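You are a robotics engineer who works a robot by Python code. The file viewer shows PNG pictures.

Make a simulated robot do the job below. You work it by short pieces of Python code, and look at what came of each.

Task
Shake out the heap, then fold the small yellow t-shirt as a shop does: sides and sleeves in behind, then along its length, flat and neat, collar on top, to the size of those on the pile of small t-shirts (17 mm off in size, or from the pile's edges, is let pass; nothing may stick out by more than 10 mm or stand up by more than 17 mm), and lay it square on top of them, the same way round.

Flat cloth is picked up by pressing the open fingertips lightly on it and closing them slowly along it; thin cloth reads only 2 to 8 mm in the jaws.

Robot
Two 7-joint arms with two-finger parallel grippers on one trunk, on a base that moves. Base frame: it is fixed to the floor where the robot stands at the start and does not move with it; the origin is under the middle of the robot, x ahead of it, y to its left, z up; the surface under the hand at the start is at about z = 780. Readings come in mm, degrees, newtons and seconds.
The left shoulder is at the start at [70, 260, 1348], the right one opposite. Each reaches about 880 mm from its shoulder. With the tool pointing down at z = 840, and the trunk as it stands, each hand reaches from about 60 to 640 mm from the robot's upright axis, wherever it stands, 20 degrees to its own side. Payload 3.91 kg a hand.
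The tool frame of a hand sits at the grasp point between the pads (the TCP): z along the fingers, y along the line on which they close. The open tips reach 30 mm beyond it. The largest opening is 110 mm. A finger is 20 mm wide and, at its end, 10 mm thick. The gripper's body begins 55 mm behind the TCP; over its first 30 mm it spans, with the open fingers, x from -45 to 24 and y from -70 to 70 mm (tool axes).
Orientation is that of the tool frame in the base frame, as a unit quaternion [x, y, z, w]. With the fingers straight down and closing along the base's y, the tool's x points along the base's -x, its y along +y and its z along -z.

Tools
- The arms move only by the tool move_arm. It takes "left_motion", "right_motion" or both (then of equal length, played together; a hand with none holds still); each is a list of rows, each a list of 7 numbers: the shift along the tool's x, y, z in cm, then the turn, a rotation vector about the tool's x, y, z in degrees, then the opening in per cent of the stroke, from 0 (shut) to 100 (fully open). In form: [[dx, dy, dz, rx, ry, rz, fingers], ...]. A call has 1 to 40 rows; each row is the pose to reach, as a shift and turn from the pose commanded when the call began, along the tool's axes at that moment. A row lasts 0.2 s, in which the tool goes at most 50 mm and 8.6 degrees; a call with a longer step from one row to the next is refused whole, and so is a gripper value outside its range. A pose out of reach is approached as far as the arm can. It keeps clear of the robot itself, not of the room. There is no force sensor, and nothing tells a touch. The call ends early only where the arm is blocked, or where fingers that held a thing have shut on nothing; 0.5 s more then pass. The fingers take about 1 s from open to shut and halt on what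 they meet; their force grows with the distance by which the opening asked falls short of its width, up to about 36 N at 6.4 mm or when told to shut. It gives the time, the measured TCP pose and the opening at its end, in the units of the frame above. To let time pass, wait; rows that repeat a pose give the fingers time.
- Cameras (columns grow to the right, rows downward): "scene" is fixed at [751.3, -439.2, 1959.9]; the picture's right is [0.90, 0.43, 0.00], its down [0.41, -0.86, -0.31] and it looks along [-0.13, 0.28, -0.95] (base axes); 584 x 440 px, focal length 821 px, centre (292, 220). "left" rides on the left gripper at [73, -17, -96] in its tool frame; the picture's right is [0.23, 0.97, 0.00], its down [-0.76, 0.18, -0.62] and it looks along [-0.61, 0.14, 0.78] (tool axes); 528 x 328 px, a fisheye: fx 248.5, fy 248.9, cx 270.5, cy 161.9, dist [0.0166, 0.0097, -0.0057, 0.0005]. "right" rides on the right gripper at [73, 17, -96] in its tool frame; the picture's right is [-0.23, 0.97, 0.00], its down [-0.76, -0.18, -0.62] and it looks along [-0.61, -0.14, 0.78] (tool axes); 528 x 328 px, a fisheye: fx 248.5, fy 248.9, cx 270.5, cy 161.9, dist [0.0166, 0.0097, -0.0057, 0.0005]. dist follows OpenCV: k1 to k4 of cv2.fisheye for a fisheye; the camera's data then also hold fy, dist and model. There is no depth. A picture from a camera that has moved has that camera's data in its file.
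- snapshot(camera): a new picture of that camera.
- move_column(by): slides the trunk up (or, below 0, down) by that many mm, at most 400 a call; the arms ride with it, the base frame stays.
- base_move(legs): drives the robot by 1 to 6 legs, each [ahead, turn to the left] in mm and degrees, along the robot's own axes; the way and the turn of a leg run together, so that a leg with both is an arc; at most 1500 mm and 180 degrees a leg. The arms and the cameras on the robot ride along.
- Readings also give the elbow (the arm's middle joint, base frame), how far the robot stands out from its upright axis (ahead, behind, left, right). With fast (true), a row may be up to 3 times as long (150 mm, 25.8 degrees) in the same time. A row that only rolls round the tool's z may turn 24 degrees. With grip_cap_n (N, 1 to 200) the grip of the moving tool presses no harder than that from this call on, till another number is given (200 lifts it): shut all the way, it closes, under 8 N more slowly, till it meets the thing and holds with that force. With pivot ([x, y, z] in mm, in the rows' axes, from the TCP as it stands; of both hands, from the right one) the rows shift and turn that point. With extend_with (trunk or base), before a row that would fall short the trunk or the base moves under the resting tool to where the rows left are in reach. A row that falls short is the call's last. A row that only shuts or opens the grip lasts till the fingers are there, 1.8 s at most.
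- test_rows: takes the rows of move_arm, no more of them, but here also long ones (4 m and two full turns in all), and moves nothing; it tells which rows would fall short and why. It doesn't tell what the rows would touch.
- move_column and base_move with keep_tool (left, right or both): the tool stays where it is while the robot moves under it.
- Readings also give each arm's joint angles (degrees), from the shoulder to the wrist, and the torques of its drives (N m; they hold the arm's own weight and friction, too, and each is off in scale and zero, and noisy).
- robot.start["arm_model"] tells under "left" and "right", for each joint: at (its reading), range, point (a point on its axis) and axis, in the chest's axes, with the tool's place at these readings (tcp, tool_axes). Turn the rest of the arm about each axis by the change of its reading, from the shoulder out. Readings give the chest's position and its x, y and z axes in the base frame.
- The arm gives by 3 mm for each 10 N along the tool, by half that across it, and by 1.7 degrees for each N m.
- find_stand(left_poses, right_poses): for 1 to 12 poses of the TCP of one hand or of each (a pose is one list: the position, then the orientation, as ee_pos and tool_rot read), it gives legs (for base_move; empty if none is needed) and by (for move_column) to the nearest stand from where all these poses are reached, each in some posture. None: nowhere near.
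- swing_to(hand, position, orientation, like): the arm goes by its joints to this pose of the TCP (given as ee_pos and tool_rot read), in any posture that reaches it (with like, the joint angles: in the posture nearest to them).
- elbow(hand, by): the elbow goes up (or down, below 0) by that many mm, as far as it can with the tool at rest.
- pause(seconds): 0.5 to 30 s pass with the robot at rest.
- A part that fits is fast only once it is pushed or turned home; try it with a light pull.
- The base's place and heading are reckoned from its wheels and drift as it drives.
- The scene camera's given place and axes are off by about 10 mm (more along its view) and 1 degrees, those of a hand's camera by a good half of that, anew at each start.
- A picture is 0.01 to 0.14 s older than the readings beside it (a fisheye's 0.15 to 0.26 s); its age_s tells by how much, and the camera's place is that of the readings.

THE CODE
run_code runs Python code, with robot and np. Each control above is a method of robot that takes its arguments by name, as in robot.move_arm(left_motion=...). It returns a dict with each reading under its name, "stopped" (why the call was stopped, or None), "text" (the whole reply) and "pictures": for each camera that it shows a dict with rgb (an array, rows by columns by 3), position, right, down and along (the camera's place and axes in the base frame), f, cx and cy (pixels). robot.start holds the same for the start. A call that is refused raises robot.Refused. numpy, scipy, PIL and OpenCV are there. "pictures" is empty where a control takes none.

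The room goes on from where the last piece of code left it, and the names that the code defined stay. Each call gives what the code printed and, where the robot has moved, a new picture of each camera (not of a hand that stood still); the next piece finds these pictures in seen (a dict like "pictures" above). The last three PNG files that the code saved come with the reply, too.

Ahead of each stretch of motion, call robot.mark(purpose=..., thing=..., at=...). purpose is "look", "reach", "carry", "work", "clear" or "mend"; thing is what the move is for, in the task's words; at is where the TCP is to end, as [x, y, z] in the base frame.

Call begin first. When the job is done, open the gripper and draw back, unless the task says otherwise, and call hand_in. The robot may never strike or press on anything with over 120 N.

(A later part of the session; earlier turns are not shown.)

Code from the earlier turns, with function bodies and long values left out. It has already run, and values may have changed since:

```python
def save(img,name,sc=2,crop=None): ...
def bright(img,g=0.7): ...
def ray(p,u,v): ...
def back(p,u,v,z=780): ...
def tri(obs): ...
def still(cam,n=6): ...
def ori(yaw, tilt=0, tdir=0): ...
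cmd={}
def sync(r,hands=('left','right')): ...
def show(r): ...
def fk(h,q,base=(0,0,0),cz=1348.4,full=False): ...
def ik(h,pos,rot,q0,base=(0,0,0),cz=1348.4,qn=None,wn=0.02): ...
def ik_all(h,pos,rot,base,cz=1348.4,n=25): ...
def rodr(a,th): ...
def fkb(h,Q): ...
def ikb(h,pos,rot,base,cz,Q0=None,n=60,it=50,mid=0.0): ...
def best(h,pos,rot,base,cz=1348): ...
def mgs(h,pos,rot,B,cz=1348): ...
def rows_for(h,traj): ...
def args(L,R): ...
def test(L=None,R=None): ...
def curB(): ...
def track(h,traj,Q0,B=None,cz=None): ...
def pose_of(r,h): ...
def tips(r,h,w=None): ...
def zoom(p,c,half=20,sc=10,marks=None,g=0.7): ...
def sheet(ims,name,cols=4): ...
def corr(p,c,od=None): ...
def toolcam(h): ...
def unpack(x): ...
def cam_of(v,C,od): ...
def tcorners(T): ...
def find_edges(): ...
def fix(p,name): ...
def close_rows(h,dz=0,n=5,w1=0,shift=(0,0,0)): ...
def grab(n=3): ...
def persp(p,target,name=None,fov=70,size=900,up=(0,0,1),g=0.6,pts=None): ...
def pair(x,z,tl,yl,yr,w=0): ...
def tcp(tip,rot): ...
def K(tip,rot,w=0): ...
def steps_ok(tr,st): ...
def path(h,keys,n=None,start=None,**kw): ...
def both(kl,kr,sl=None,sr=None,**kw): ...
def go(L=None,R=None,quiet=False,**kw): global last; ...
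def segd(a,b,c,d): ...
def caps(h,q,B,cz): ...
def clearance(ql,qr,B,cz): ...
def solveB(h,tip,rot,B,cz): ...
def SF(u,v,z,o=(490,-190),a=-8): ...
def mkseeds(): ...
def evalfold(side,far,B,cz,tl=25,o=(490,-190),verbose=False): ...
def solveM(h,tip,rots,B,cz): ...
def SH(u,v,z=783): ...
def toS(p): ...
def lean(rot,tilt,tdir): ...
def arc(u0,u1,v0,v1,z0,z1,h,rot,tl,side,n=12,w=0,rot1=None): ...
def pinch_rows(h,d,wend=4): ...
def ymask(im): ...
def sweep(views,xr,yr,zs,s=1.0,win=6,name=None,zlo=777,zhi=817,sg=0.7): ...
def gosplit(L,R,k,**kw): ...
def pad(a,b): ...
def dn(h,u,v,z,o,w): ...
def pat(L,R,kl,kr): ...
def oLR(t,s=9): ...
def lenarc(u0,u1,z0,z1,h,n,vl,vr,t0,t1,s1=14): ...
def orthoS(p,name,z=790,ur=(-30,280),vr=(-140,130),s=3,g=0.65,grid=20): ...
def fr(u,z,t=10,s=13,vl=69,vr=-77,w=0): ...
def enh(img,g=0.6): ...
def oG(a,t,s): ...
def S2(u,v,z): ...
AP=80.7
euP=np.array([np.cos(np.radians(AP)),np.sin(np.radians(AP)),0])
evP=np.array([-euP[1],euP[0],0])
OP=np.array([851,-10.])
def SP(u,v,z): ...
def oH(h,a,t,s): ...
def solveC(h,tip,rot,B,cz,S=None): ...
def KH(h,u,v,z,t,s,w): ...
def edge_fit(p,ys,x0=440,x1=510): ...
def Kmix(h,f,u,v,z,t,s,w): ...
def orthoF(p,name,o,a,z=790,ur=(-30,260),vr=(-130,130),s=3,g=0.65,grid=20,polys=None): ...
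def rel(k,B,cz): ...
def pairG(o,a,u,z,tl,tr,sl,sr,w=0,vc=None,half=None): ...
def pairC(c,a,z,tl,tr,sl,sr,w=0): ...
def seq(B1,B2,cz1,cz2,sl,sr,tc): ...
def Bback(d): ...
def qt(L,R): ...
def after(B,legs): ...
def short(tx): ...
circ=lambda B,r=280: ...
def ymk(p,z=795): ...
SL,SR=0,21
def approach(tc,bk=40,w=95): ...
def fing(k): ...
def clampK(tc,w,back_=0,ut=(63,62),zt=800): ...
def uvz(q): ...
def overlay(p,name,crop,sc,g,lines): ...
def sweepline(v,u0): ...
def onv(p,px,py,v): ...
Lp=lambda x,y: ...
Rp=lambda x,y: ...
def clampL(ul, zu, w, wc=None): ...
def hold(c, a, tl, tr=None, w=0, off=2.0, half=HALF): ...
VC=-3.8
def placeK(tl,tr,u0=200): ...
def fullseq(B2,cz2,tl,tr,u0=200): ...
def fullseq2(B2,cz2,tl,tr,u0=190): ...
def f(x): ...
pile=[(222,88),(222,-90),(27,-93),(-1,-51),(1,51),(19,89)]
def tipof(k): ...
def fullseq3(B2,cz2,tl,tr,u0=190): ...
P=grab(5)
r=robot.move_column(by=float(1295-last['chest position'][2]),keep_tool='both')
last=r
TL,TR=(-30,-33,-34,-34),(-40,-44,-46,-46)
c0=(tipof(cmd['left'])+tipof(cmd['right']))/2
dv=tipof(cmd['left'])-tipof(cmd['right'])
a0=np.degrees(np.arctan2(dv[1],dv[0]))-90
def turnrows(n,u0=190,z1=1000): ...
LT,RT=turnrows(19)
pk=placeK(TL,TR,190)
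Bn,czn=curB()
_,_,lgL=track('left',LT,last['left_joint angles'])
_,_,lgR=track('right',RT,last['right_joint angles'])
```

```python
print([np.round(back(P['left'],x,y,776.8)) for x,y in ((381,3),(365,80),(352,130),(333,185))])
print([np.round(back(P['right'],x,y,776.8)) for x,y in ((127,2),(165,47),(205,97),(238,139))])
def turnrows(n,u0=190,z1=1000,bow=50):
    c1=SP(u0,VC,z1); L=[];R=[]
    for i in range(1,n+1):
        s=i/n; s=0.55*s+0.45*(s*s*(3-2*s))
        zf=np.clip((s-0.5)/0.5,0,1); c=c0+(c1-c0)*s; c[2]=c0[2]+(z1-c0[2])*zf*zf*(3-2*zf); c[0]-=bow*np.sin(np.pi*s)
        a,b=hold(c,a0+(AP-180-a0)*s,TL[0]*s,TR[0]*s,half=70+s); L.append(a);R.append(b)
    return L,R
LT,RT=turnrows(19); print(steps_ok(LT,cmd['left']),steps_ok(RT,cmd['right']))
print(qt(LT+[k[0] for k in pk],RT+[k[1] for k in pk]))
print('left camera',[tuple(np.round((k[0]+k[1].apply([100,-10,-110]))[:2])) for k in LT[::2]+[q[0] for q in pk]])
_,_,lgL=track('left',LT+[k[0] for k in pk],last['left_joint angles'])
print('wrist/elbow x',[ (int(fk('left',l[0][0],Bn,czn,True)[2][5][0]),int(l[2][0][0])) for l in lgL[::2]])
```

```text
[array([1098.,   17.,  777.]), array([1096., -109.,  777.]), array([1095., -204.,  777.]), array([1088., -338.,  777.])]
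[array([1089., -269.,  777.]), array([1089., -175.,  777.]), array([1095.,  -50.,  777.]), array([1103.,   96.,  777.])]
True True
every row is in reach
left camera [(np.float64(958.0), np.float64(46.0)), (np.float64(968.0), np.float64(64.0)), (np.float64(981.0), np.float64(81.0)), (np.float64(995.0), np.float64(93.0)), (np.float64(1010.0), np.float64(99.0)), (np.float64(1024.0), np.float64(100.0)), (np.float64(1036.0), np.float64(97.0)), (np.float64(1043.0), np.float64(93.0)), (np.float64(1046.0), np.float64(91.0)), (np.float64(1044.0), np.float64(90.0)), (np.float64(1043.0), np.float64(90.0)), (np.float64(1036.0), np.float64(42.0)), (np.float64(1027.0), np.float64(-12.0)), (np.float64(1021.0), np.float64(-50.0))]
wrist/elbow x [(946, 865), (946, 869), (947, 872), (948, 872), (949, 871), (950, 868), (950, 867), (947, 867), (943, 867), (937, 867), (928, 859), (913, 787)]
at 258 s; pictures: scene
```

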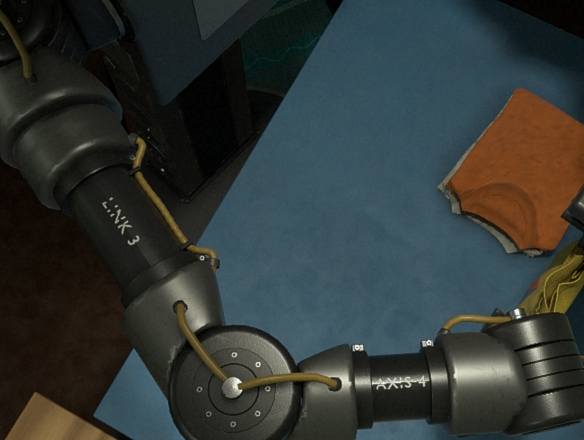

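```python
robot.mark(purpose='carry',thing='folded yellow t-shirt (to the pile of small t-shirts)',at=[float(x) for x in np.round(pk[-1][0][0])])
r=go(LT,RT)
P=grab(3)
save(bright(P['scene']['rgb'],0.6),'a.png',3,(330,0,584,290))
save(bright(P['left']['rgb'],0.55),'b.png',2)
save(bright(P['right']['rgb'],0.7),'c.png',2)
```

```text
t 262.3 stopped None base [363.3, 46.4, -16.4] chest [364.8, 47.2, 1295.1]
left [952.9, 151.6, 1023.6] err [-0.4 -0.1 -0.7] 0.2 w 7.9 j [110.2, 5.9, -139.2, 92.2, -73.9, 17.2, -7.4] elb [858.0, 193.0, 1404.0]
right [801.9, 171.5, 1021.9] err [ 0.2  0.3 -1.2] 0.3 w 6.0 j [60.6, -13.6, -74.5, 97.4, -68.7, -50.3, 172.8] elb [697.0, -198.0, 1125.0]
at 263 s; pictures: scene, right, left, a.png, b.png, c.png
```

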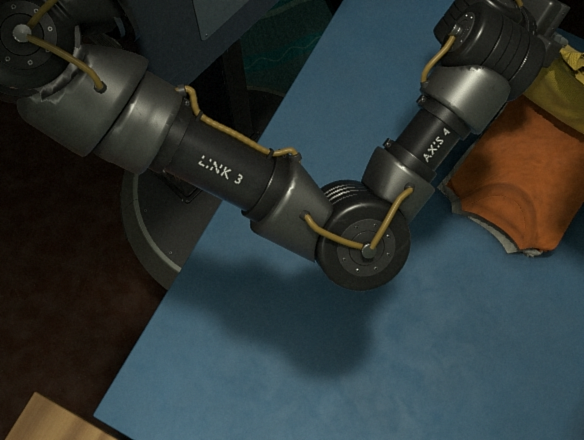

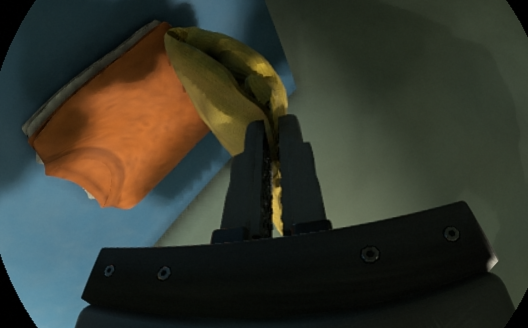

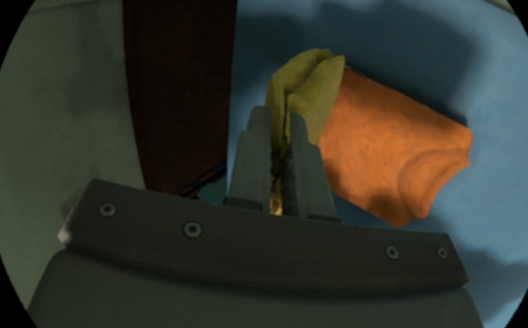

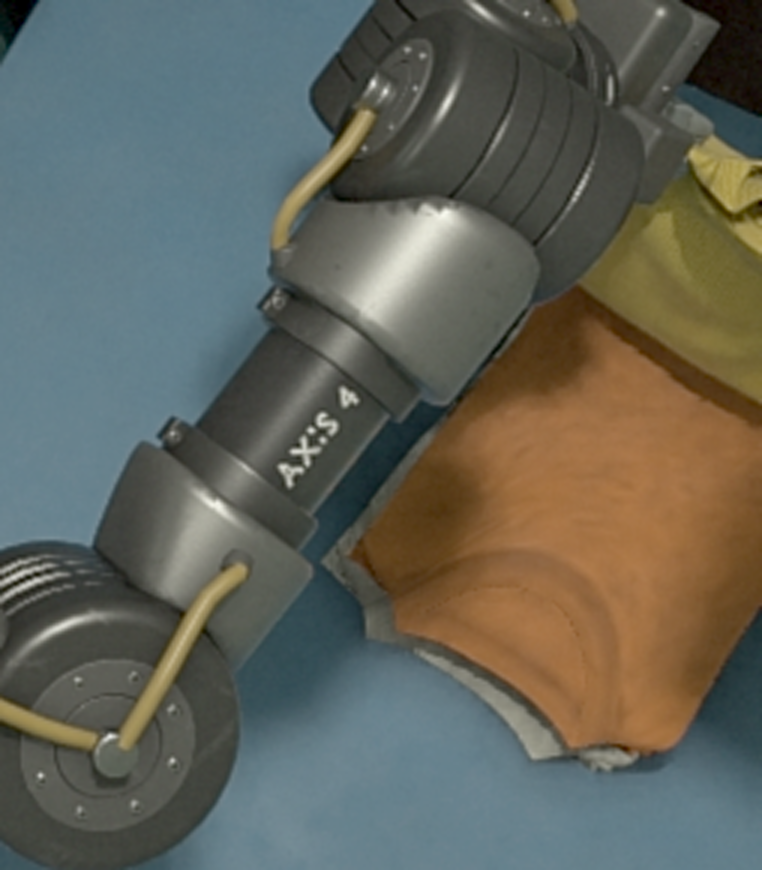

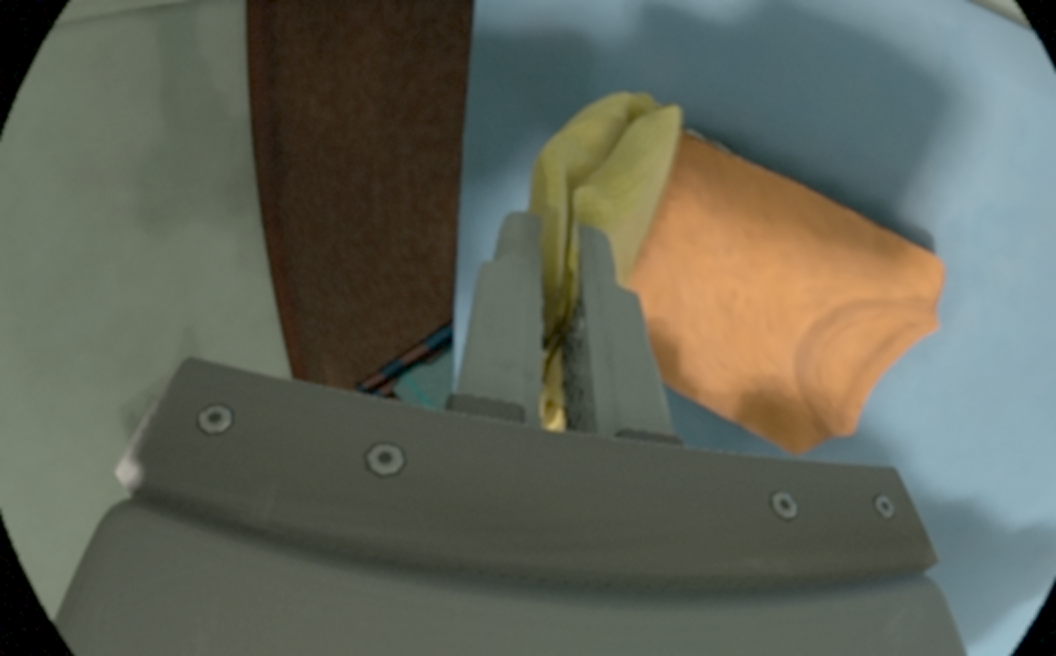

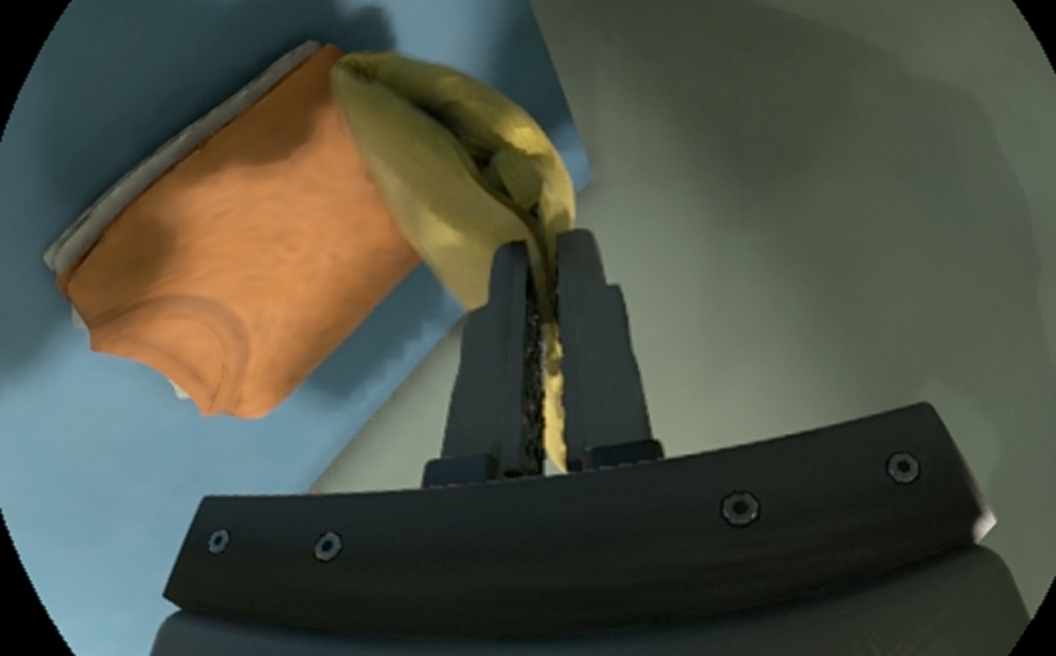

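```python
P=grab(5); PH=P
def uvp(q): return np.round([(q[:2]-OP)@euP[:2],(q[:2]-OP)@evP[:2],q[2]],1)
def onvp(p,px,py,v):
    d=ray(p,px,py); o=p['position']; s=(v-(o[:2]-OP)@evP[:2])/(d[:2]@evP[:2]); return uvp(o+d*s)
h2=lambda x,y:(x/2-0.25,y/2-0.25)
print('cams',uvp(P['left']['position']),uvp(P['right']['position']))
for x,y in ((333,72),(345,56),(385,53),(470,78),(540,122),(573,195)): print('R near side',onvp(P['right'],*h2(x,y),88))
for x,y in ((681,107),(650,95),(622,93),(570,120),(535,165)): print('L far side',onvp(P['left'],*h2(x,y),-92))
print('corner tri', [ (uvp(tri([(P['left'],*h2(*a)),(P['right'],*h2(*b))])[0]),tri([(P['left'],*h2(*a)),(P['right'],*h2(*b))])[1]) for a,b in (((852,433),(92,349)),((936,327),(205,414)),((797,452),(58,283)),((941,265),(263,417)))])
orthoF(P['left'],'a.png',OP,AP,z=813,ur=(-50,260),g=0.6,polys=[pile])
orthoF(P['right'],'b.png',OP,AP,z=813,ur=(-50,260),g=0.7,polys=[pile])
```

```text
cams [ 145.  -142.3 1112.7] [ 147.2  175.5 1076.5]
R near side [199.9  88.  860. ]
R near side [210.6  88.  852. ]
R near side [220.1  88.  876.4]
R near side [222.8  88.  935.7]
R near side [217.1  88.  977.6]
R near side [ 200.6   88.  1006.6]
L far side [214.3 -92.  784.2]
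L far side [236.1 -92.  786.3]
L far side [243.9 -92.  819.4]
L far side [225.9 -92.  925.6]
L far side [206.1 -92.  987.4]
corner tri [(array([  5.1,  46.9, 813.1]), [array([-0.1, -0.2]), array([-0.1,  0.2])]), (array([  6.2, -51.4, 813.7]), [array([-0.1, -0.1]), array([-0.1,  0.1])]), (array([ 26.4,  88.1, 810.6]), [array([0.3, 0.3]), array([ 0.4, -0.6])]), (array([ 30.4, -87.3, 821.5]), [array([-0.2, -0.2]), array([-0.1,  0.2])])]
at 264 s; pictures: a.png, b.png
```

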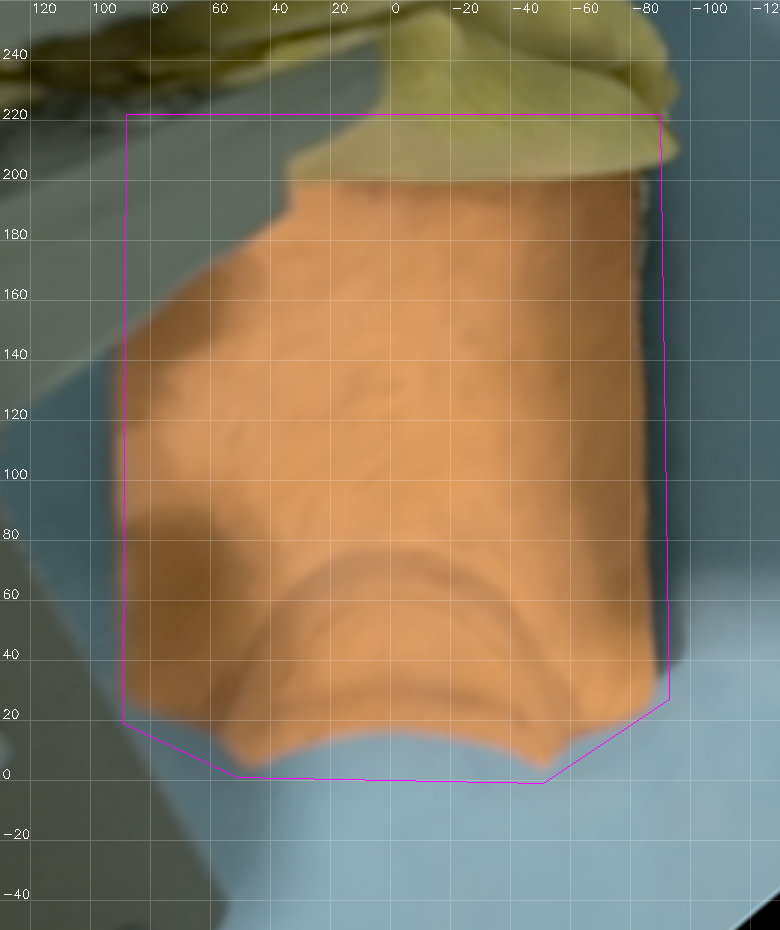

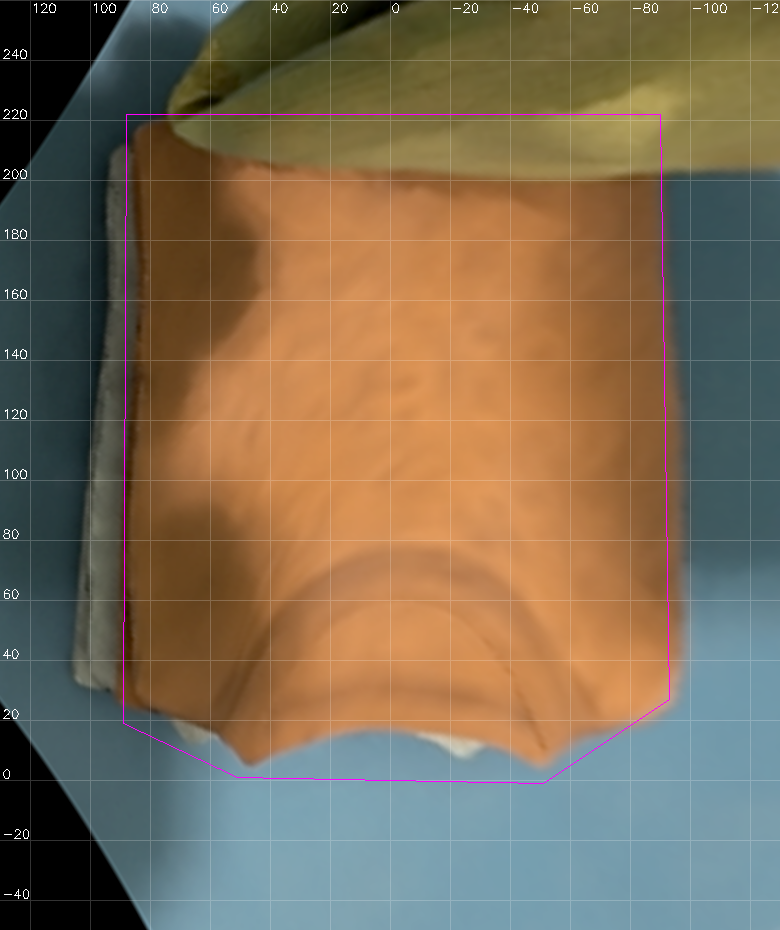

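```python
def hold2(u,vc,z,tl,tr,ph,w=0,half=71.0,off=2.0,dz=0):
    # ph: slope of the packet from the vertical; the left tip is 2*off further along the packet
    d=euP*np.sin(np.radians(ph))-np.array([0,0,np.cos(np.radians(ph))])
    return (K(SP(u,vc-half,z+dz)+d*off,oH('left',AP-180,tl,SL),w),K(SP(u,vc+half,z-dz)-d*off,oH('right',AP-180,tr,SR),w))
for ut,trr in ((208,-43),(208,-47),(203,-45)):
    rows=[hold2(194,-2,996,-30,-41,0),hold2((194+ut)/2+3,2,987,-30,(trr-41)/2,0),hold2(ut,4.5,977,-31,trr,0,dz=1),hold2(ut,4.5,971,-31,trr,0,dz=2),
      hold2(190,4,967,-32,trr,10,dz=2),hold2(169,3.5,960,-33,trr,20,dz=2),hold2(150,3,951,-33,trr,28,dz=2),hold2(133,2.5,939,-34,-47,36,dz=2),hold2(116,2,925,-34,-47,44,dz=3),hold2(101,1.5,909,-34,-47,52,dz=3),hold2(88,1,892,-34,-47,60,dz=3),hold2(79,0.5,876,-34,-47,68,dz=3)]
    fin=[hold2(68,-1,852,-34,-47,80,dz=4),hold2(63,-1.3,837,-34,-47,88,dz=4)]
    L=[a for a,b in rows];R=[b for a,b in rows]
    print(ut,trr,short(qt(L+[a for a,b in fin],R+[b for a,b in fin])))
```

```text
208 -43 every row is in reach
208 -47 every row is in reach
203 -45 every row is in reach
at 264 s; pictures: scene
```

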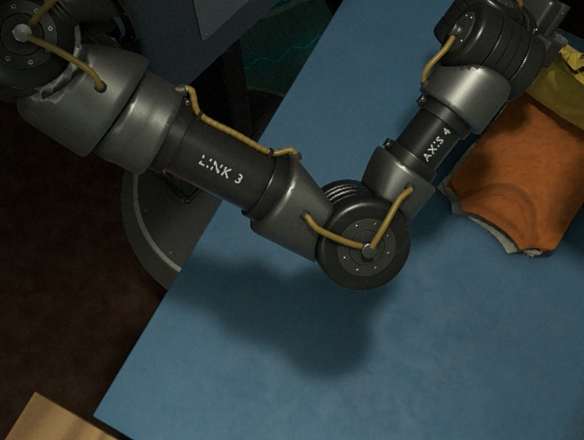

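```python
rows=[hold2(194,-2,997,-30,-41,0,dz=-0.5),hold2(203,1.5,991,-30,-42,0,dz=-1),hold2(208,3.5,983,-31,-43,0,dz=-1),hold2(208,3.5,976,-31,-43,0,dz=-1),hold2(205,3.5,971,-31,-43,0,dz=-1),
      hold2(190,3.5,966,-32,-43,10),hold2(169,3,959,-33,-44,20),hold2(150,3,950,-33,-45,28),hold2(133,2.5,938,-34,-46,36,dz=1),hold2(121,2,927,-34,-46,42,dz=1)]
r=go([a for a,b in rows],[b for a,b in rows])
P=grab(4)
orthoF(P['left'],'a.png',OP,AP,z=826,ur=(-50,260),g=0.6,polys=[pile])
orthoF(P['right'],'b.png',OP,AP,z=822,ur=(-50,260),g=0.7,polys=[pile])
save(np.vstack([bright(P['left']['rgb'],0.55),bright(P['right']['rgb'],0.65)]),'c.png',2)
```

```text
t 266.9 stopped None base [363.3, 46.4, -16.4] chest [364.5, 47.5, 1295.3]
left [935.5, 82.4, 951.2] err [-0.7 -0.6 -0.2] 0.1 w 7.9 j [98.4, -7.5, -140.8, 76.4, -76.1, 18.9, -6.1] elb [842.0, 106.0, 1326.0]
right [785.0, 102.2, 946.3] err [ 0.6  0.5 -0.6] 0.3 w 6.0 j [43.9, 3.6, -73.8, 106.4, -45.1, -50.5, 142.9] elb [618.0, -292.0, 1028.0]
at 267 s; pictures: scene, right, left, a.png, b.png, c.png
```

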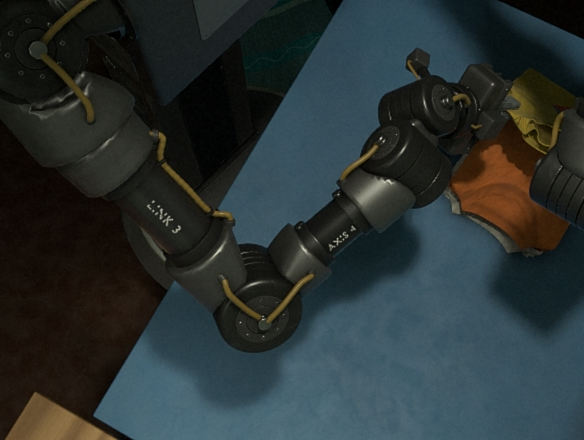

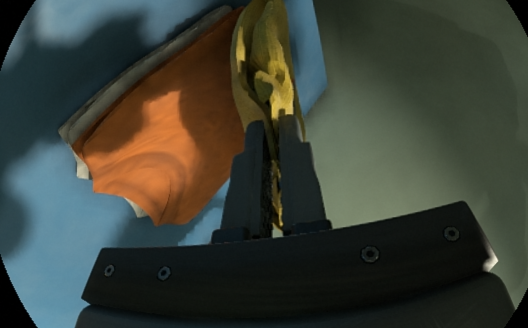

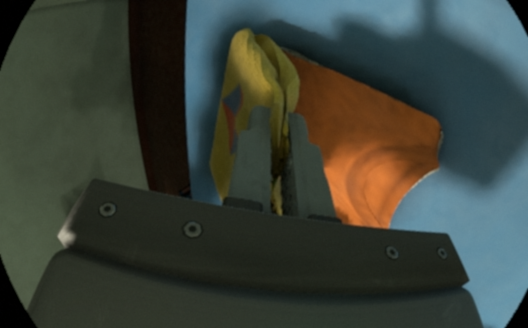

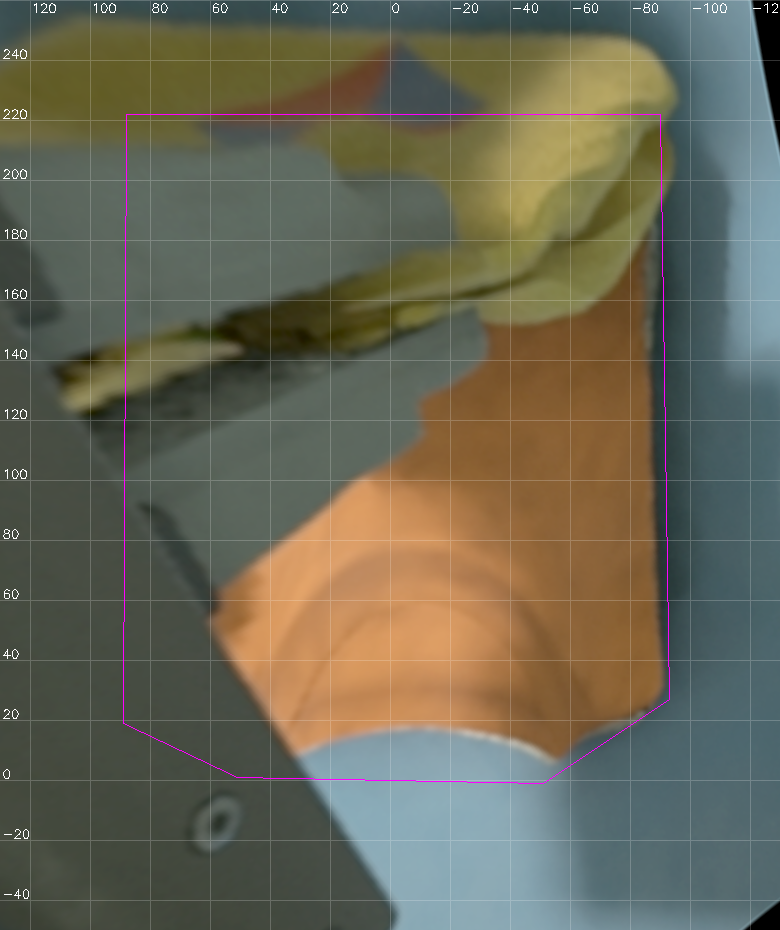

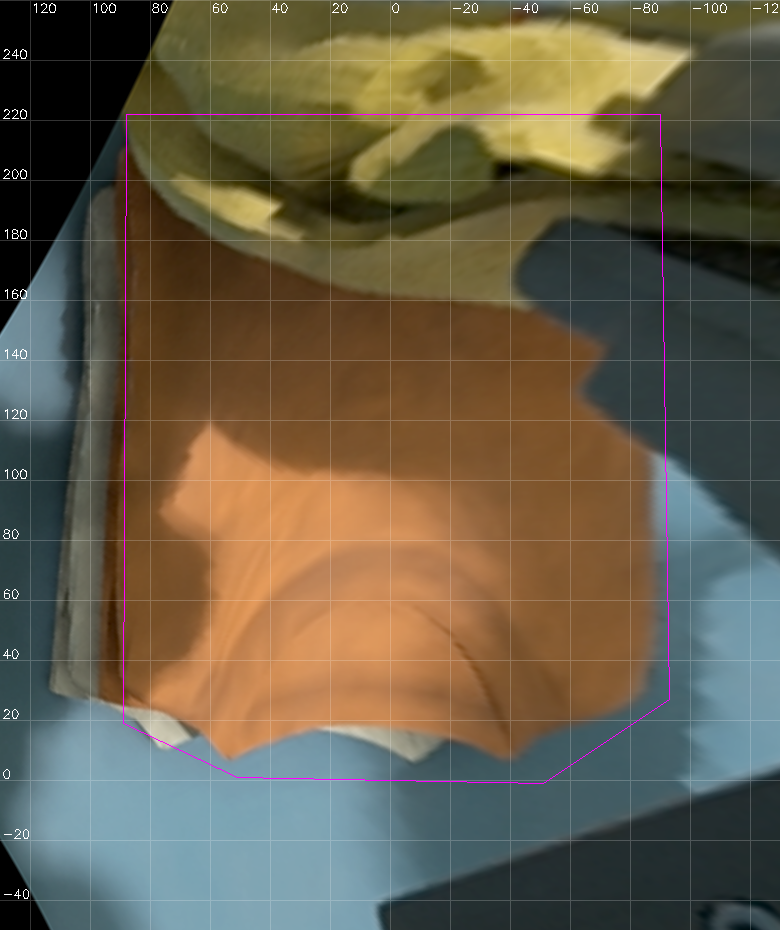

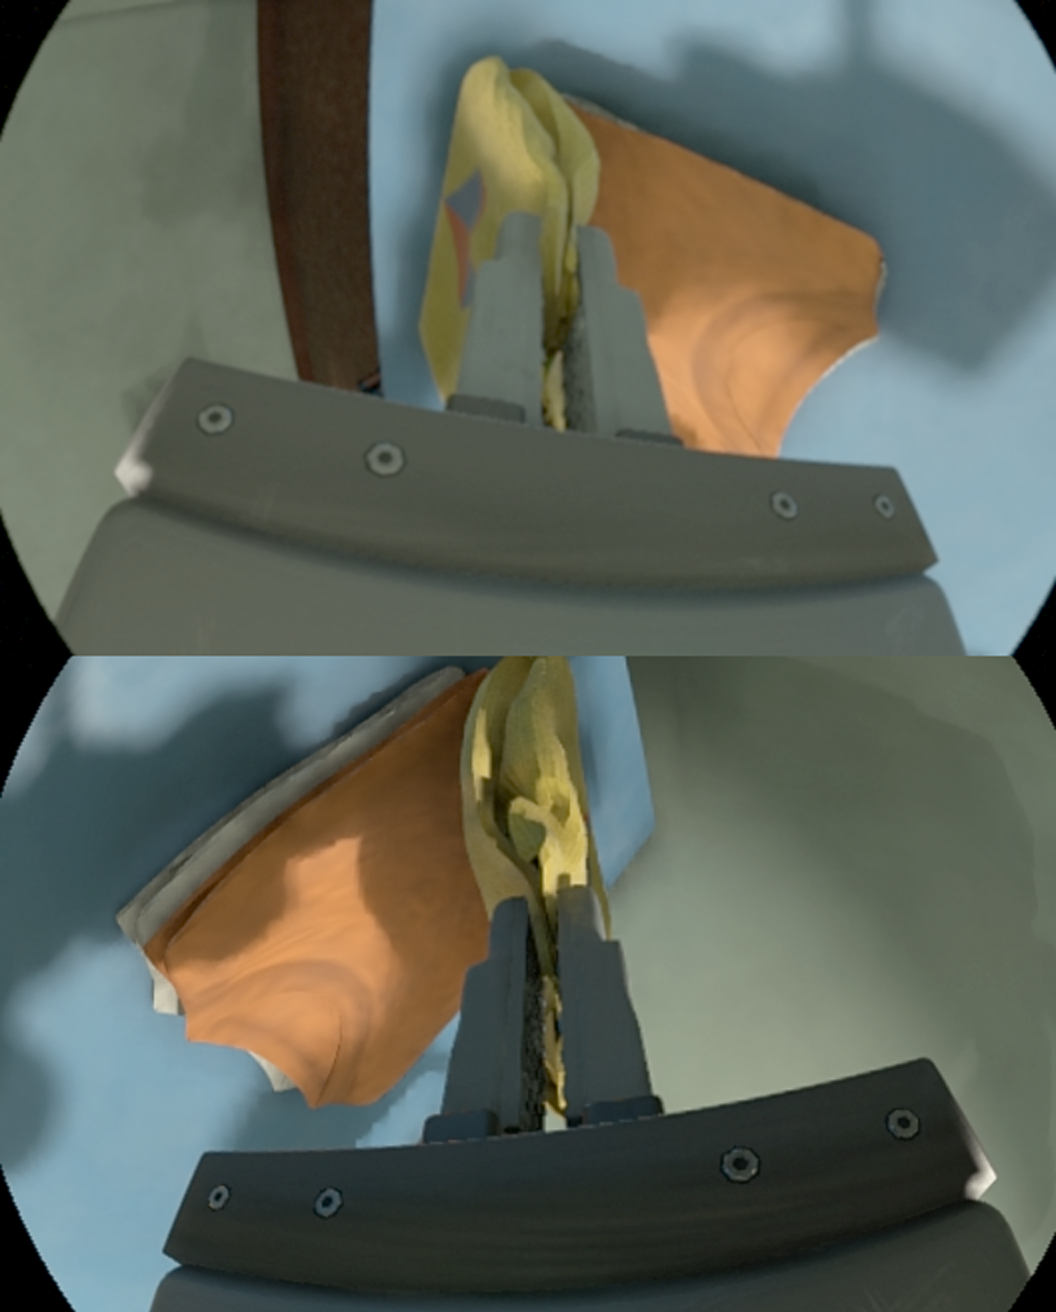

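```python
orthoF(P['scene'],'a.png',OP,AP,z=830,ur=(-50,300),g=0.55,polys=[pile])
save(enh(P['scene']['rgb'],0.55),'b.png',6,(470,50,584,180))
```

```text
at 267 s; pictures: a.png, b.png
```

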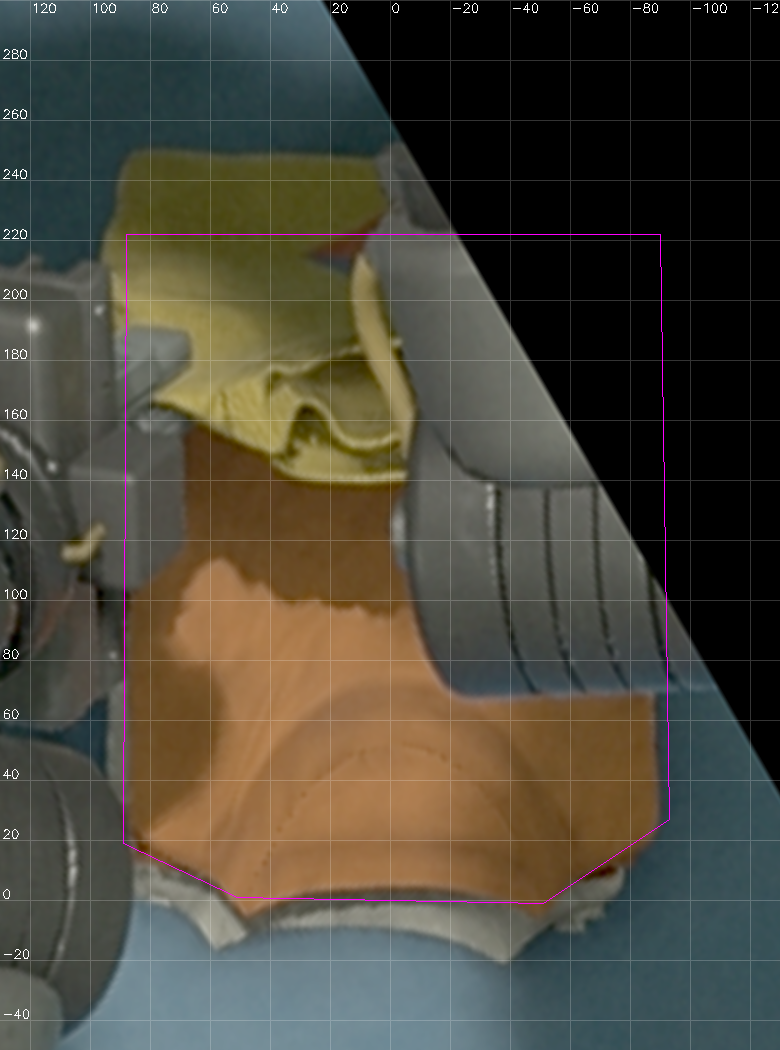

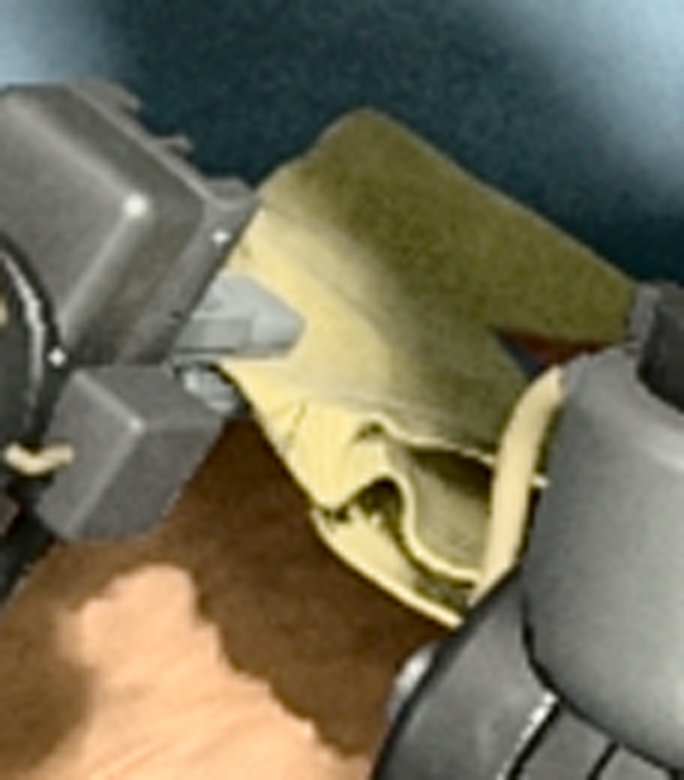

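```python
rows=[hold2(113,2,918,-34,-46,47,dz=1),hold2(101,1.5,903,-34,-46,54,dz=2),hold2(89,1,886,-34,-47,62,dz=2),hold2(78,0,868,-34,-47,70,dz=3),hold2(70,-0.5,852,-34,-47,78,dz=3),hold2(66,-1,842,-34,-47,85,dz=4),hold2(65,-1,839,-34,-47,88,dz=4)]
L,R=[a for a,b in rows],[b for a,b in rows]
tx=qt(L,R); print(tx)
if 'fall short' not in tx:
    r=go(L,R)
    P=grab(4)
    orthoF(P['left'],'a.png',OP,AP,z=834,ur=(-50,260),g=0.6,polys=[pile])
    orthoF(P['scene'],'b.png',OP,AP,z=832,ur=(-50,260),g=0.6,polys=[pile])
    save(np.vstack([bright(P['left']['rgb'],0.55),bright(P['right']['rgb'],0.65)]),'c.png',2)
```

```text
every row is in reach
t 269.3 stopped None base [363.3, 46.4, -16.4] chest [364.2, 47.2, 1294.3]
left [930.0, 26.7, 868.1] err [-0.2 -1.2  0.3] 0.1 w 8.1 j [83.4, -19.1, -147.7, 49.3, -76.4, 23.1, -14.3] elb [798.0, 45.9, 1228.0]
right [778.3, 45.6, 854.0] err [ 0.1  0.6 -0.2] 0.1 w 6.1 j [36.3, 14.2, -78.8, 101.3, -24.5, -38.9, 121.9] elb [558.0, -346.0, 996.0]
at 270 s; pictures: scene, right, left, a.png, b.png, c.png
```

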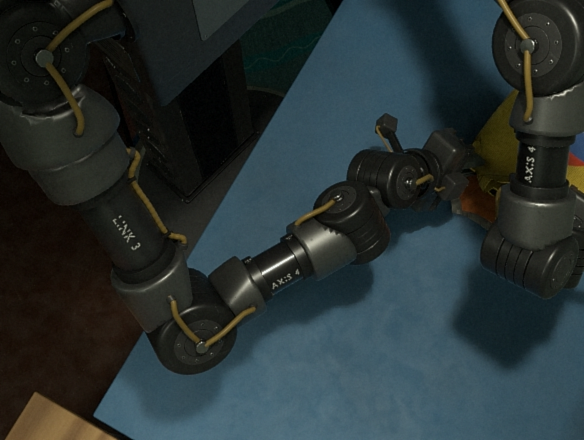

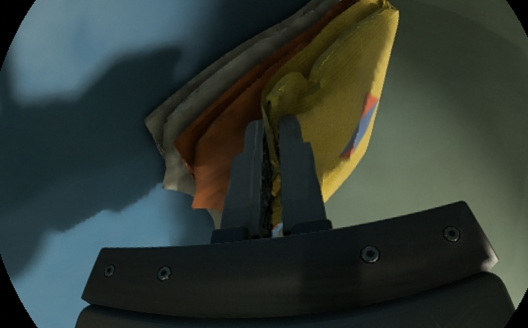

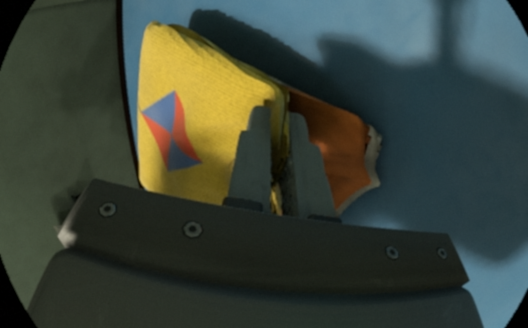

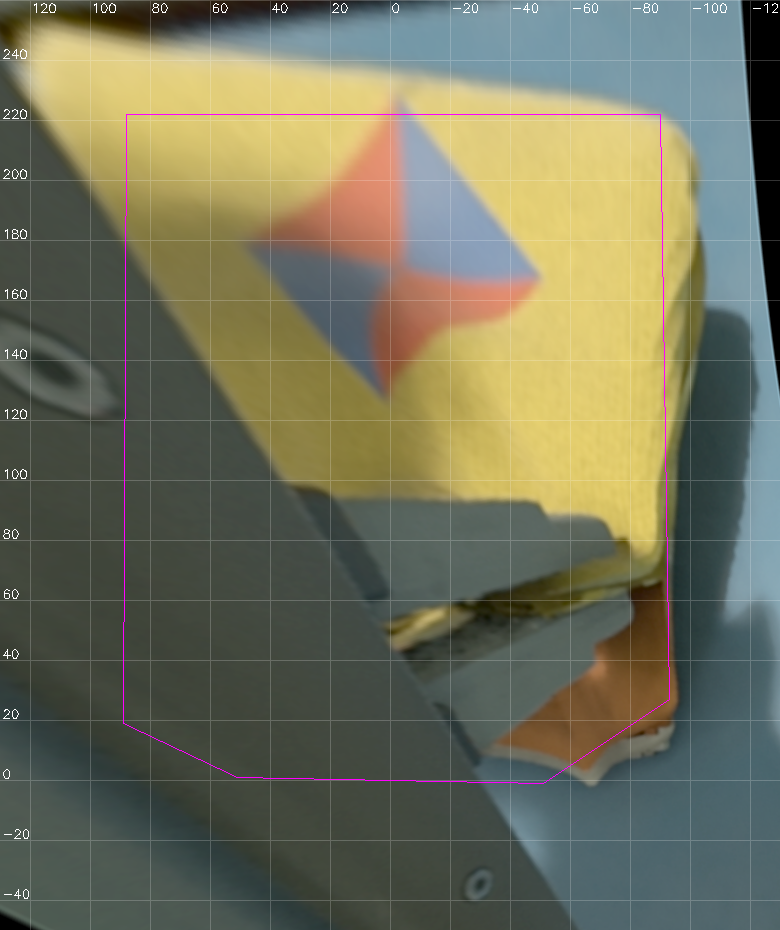

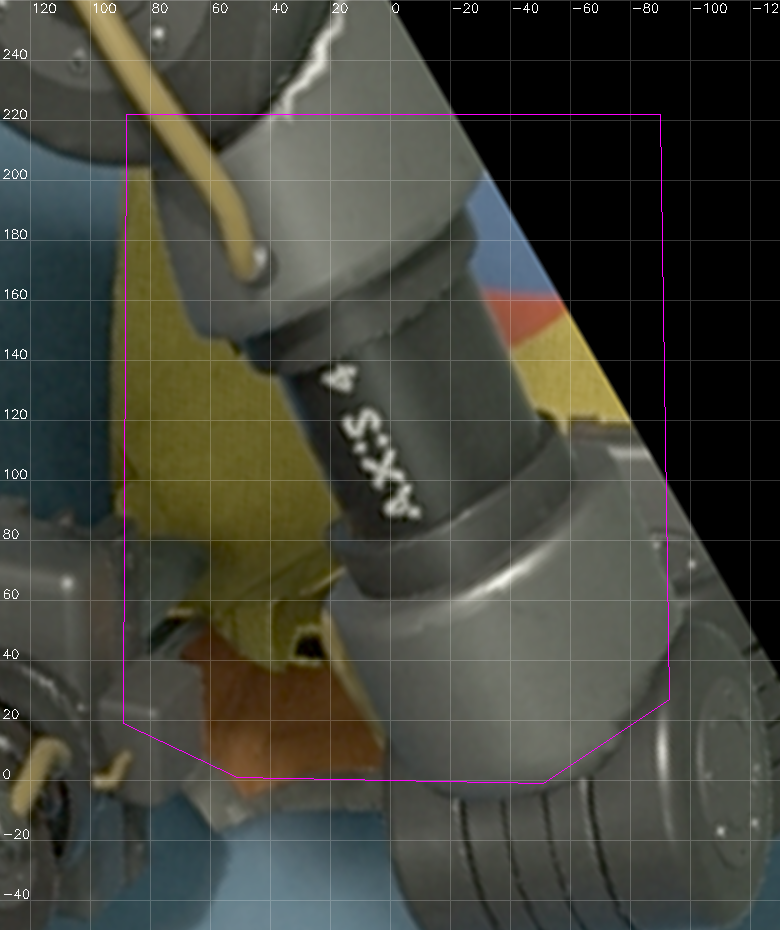

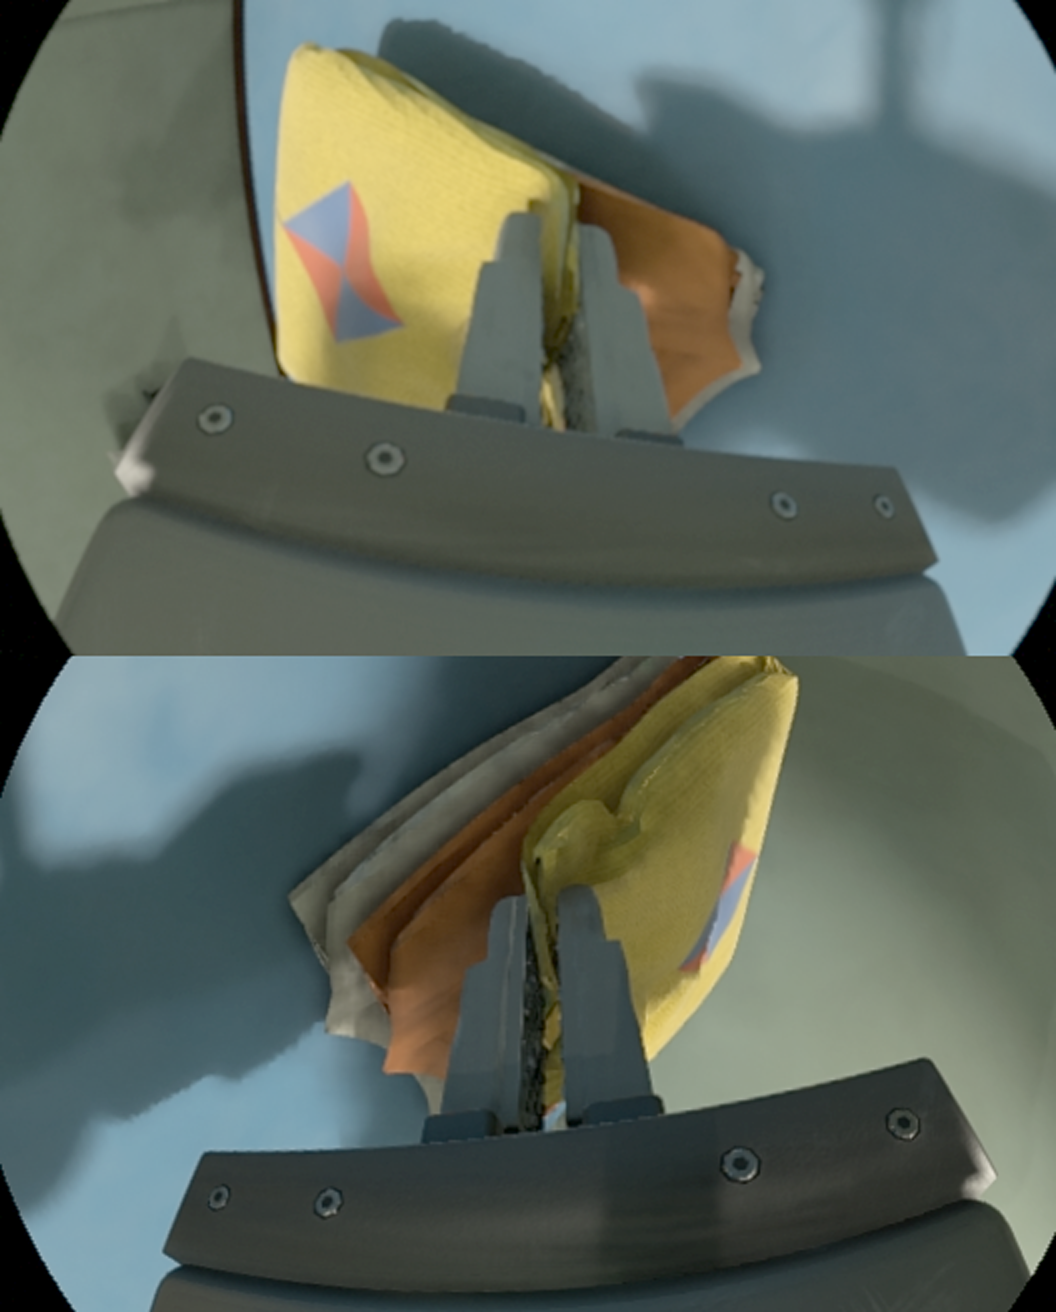

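```python
P=grab(6); PL=P
save(enh(P['left']['rgb'],0.55),'a.png',4,(120,0,400,220))
save(enh(P['right']['rgb'],0.5),'b.png',4,(130,0,420,240))
print('cams',uvp(P['left']['position']),uvp(P['right']['position']))
orthoF(P['right'],'c.png',OP,AP,z=826,ur=(-50,260),g=0.55,polys=[pile])
```

```text
cams [  11.7 -140.1  954.6] [ 12.  178.9 904.1]
at 275 s; pictures: a.png, b.png, c.png
```

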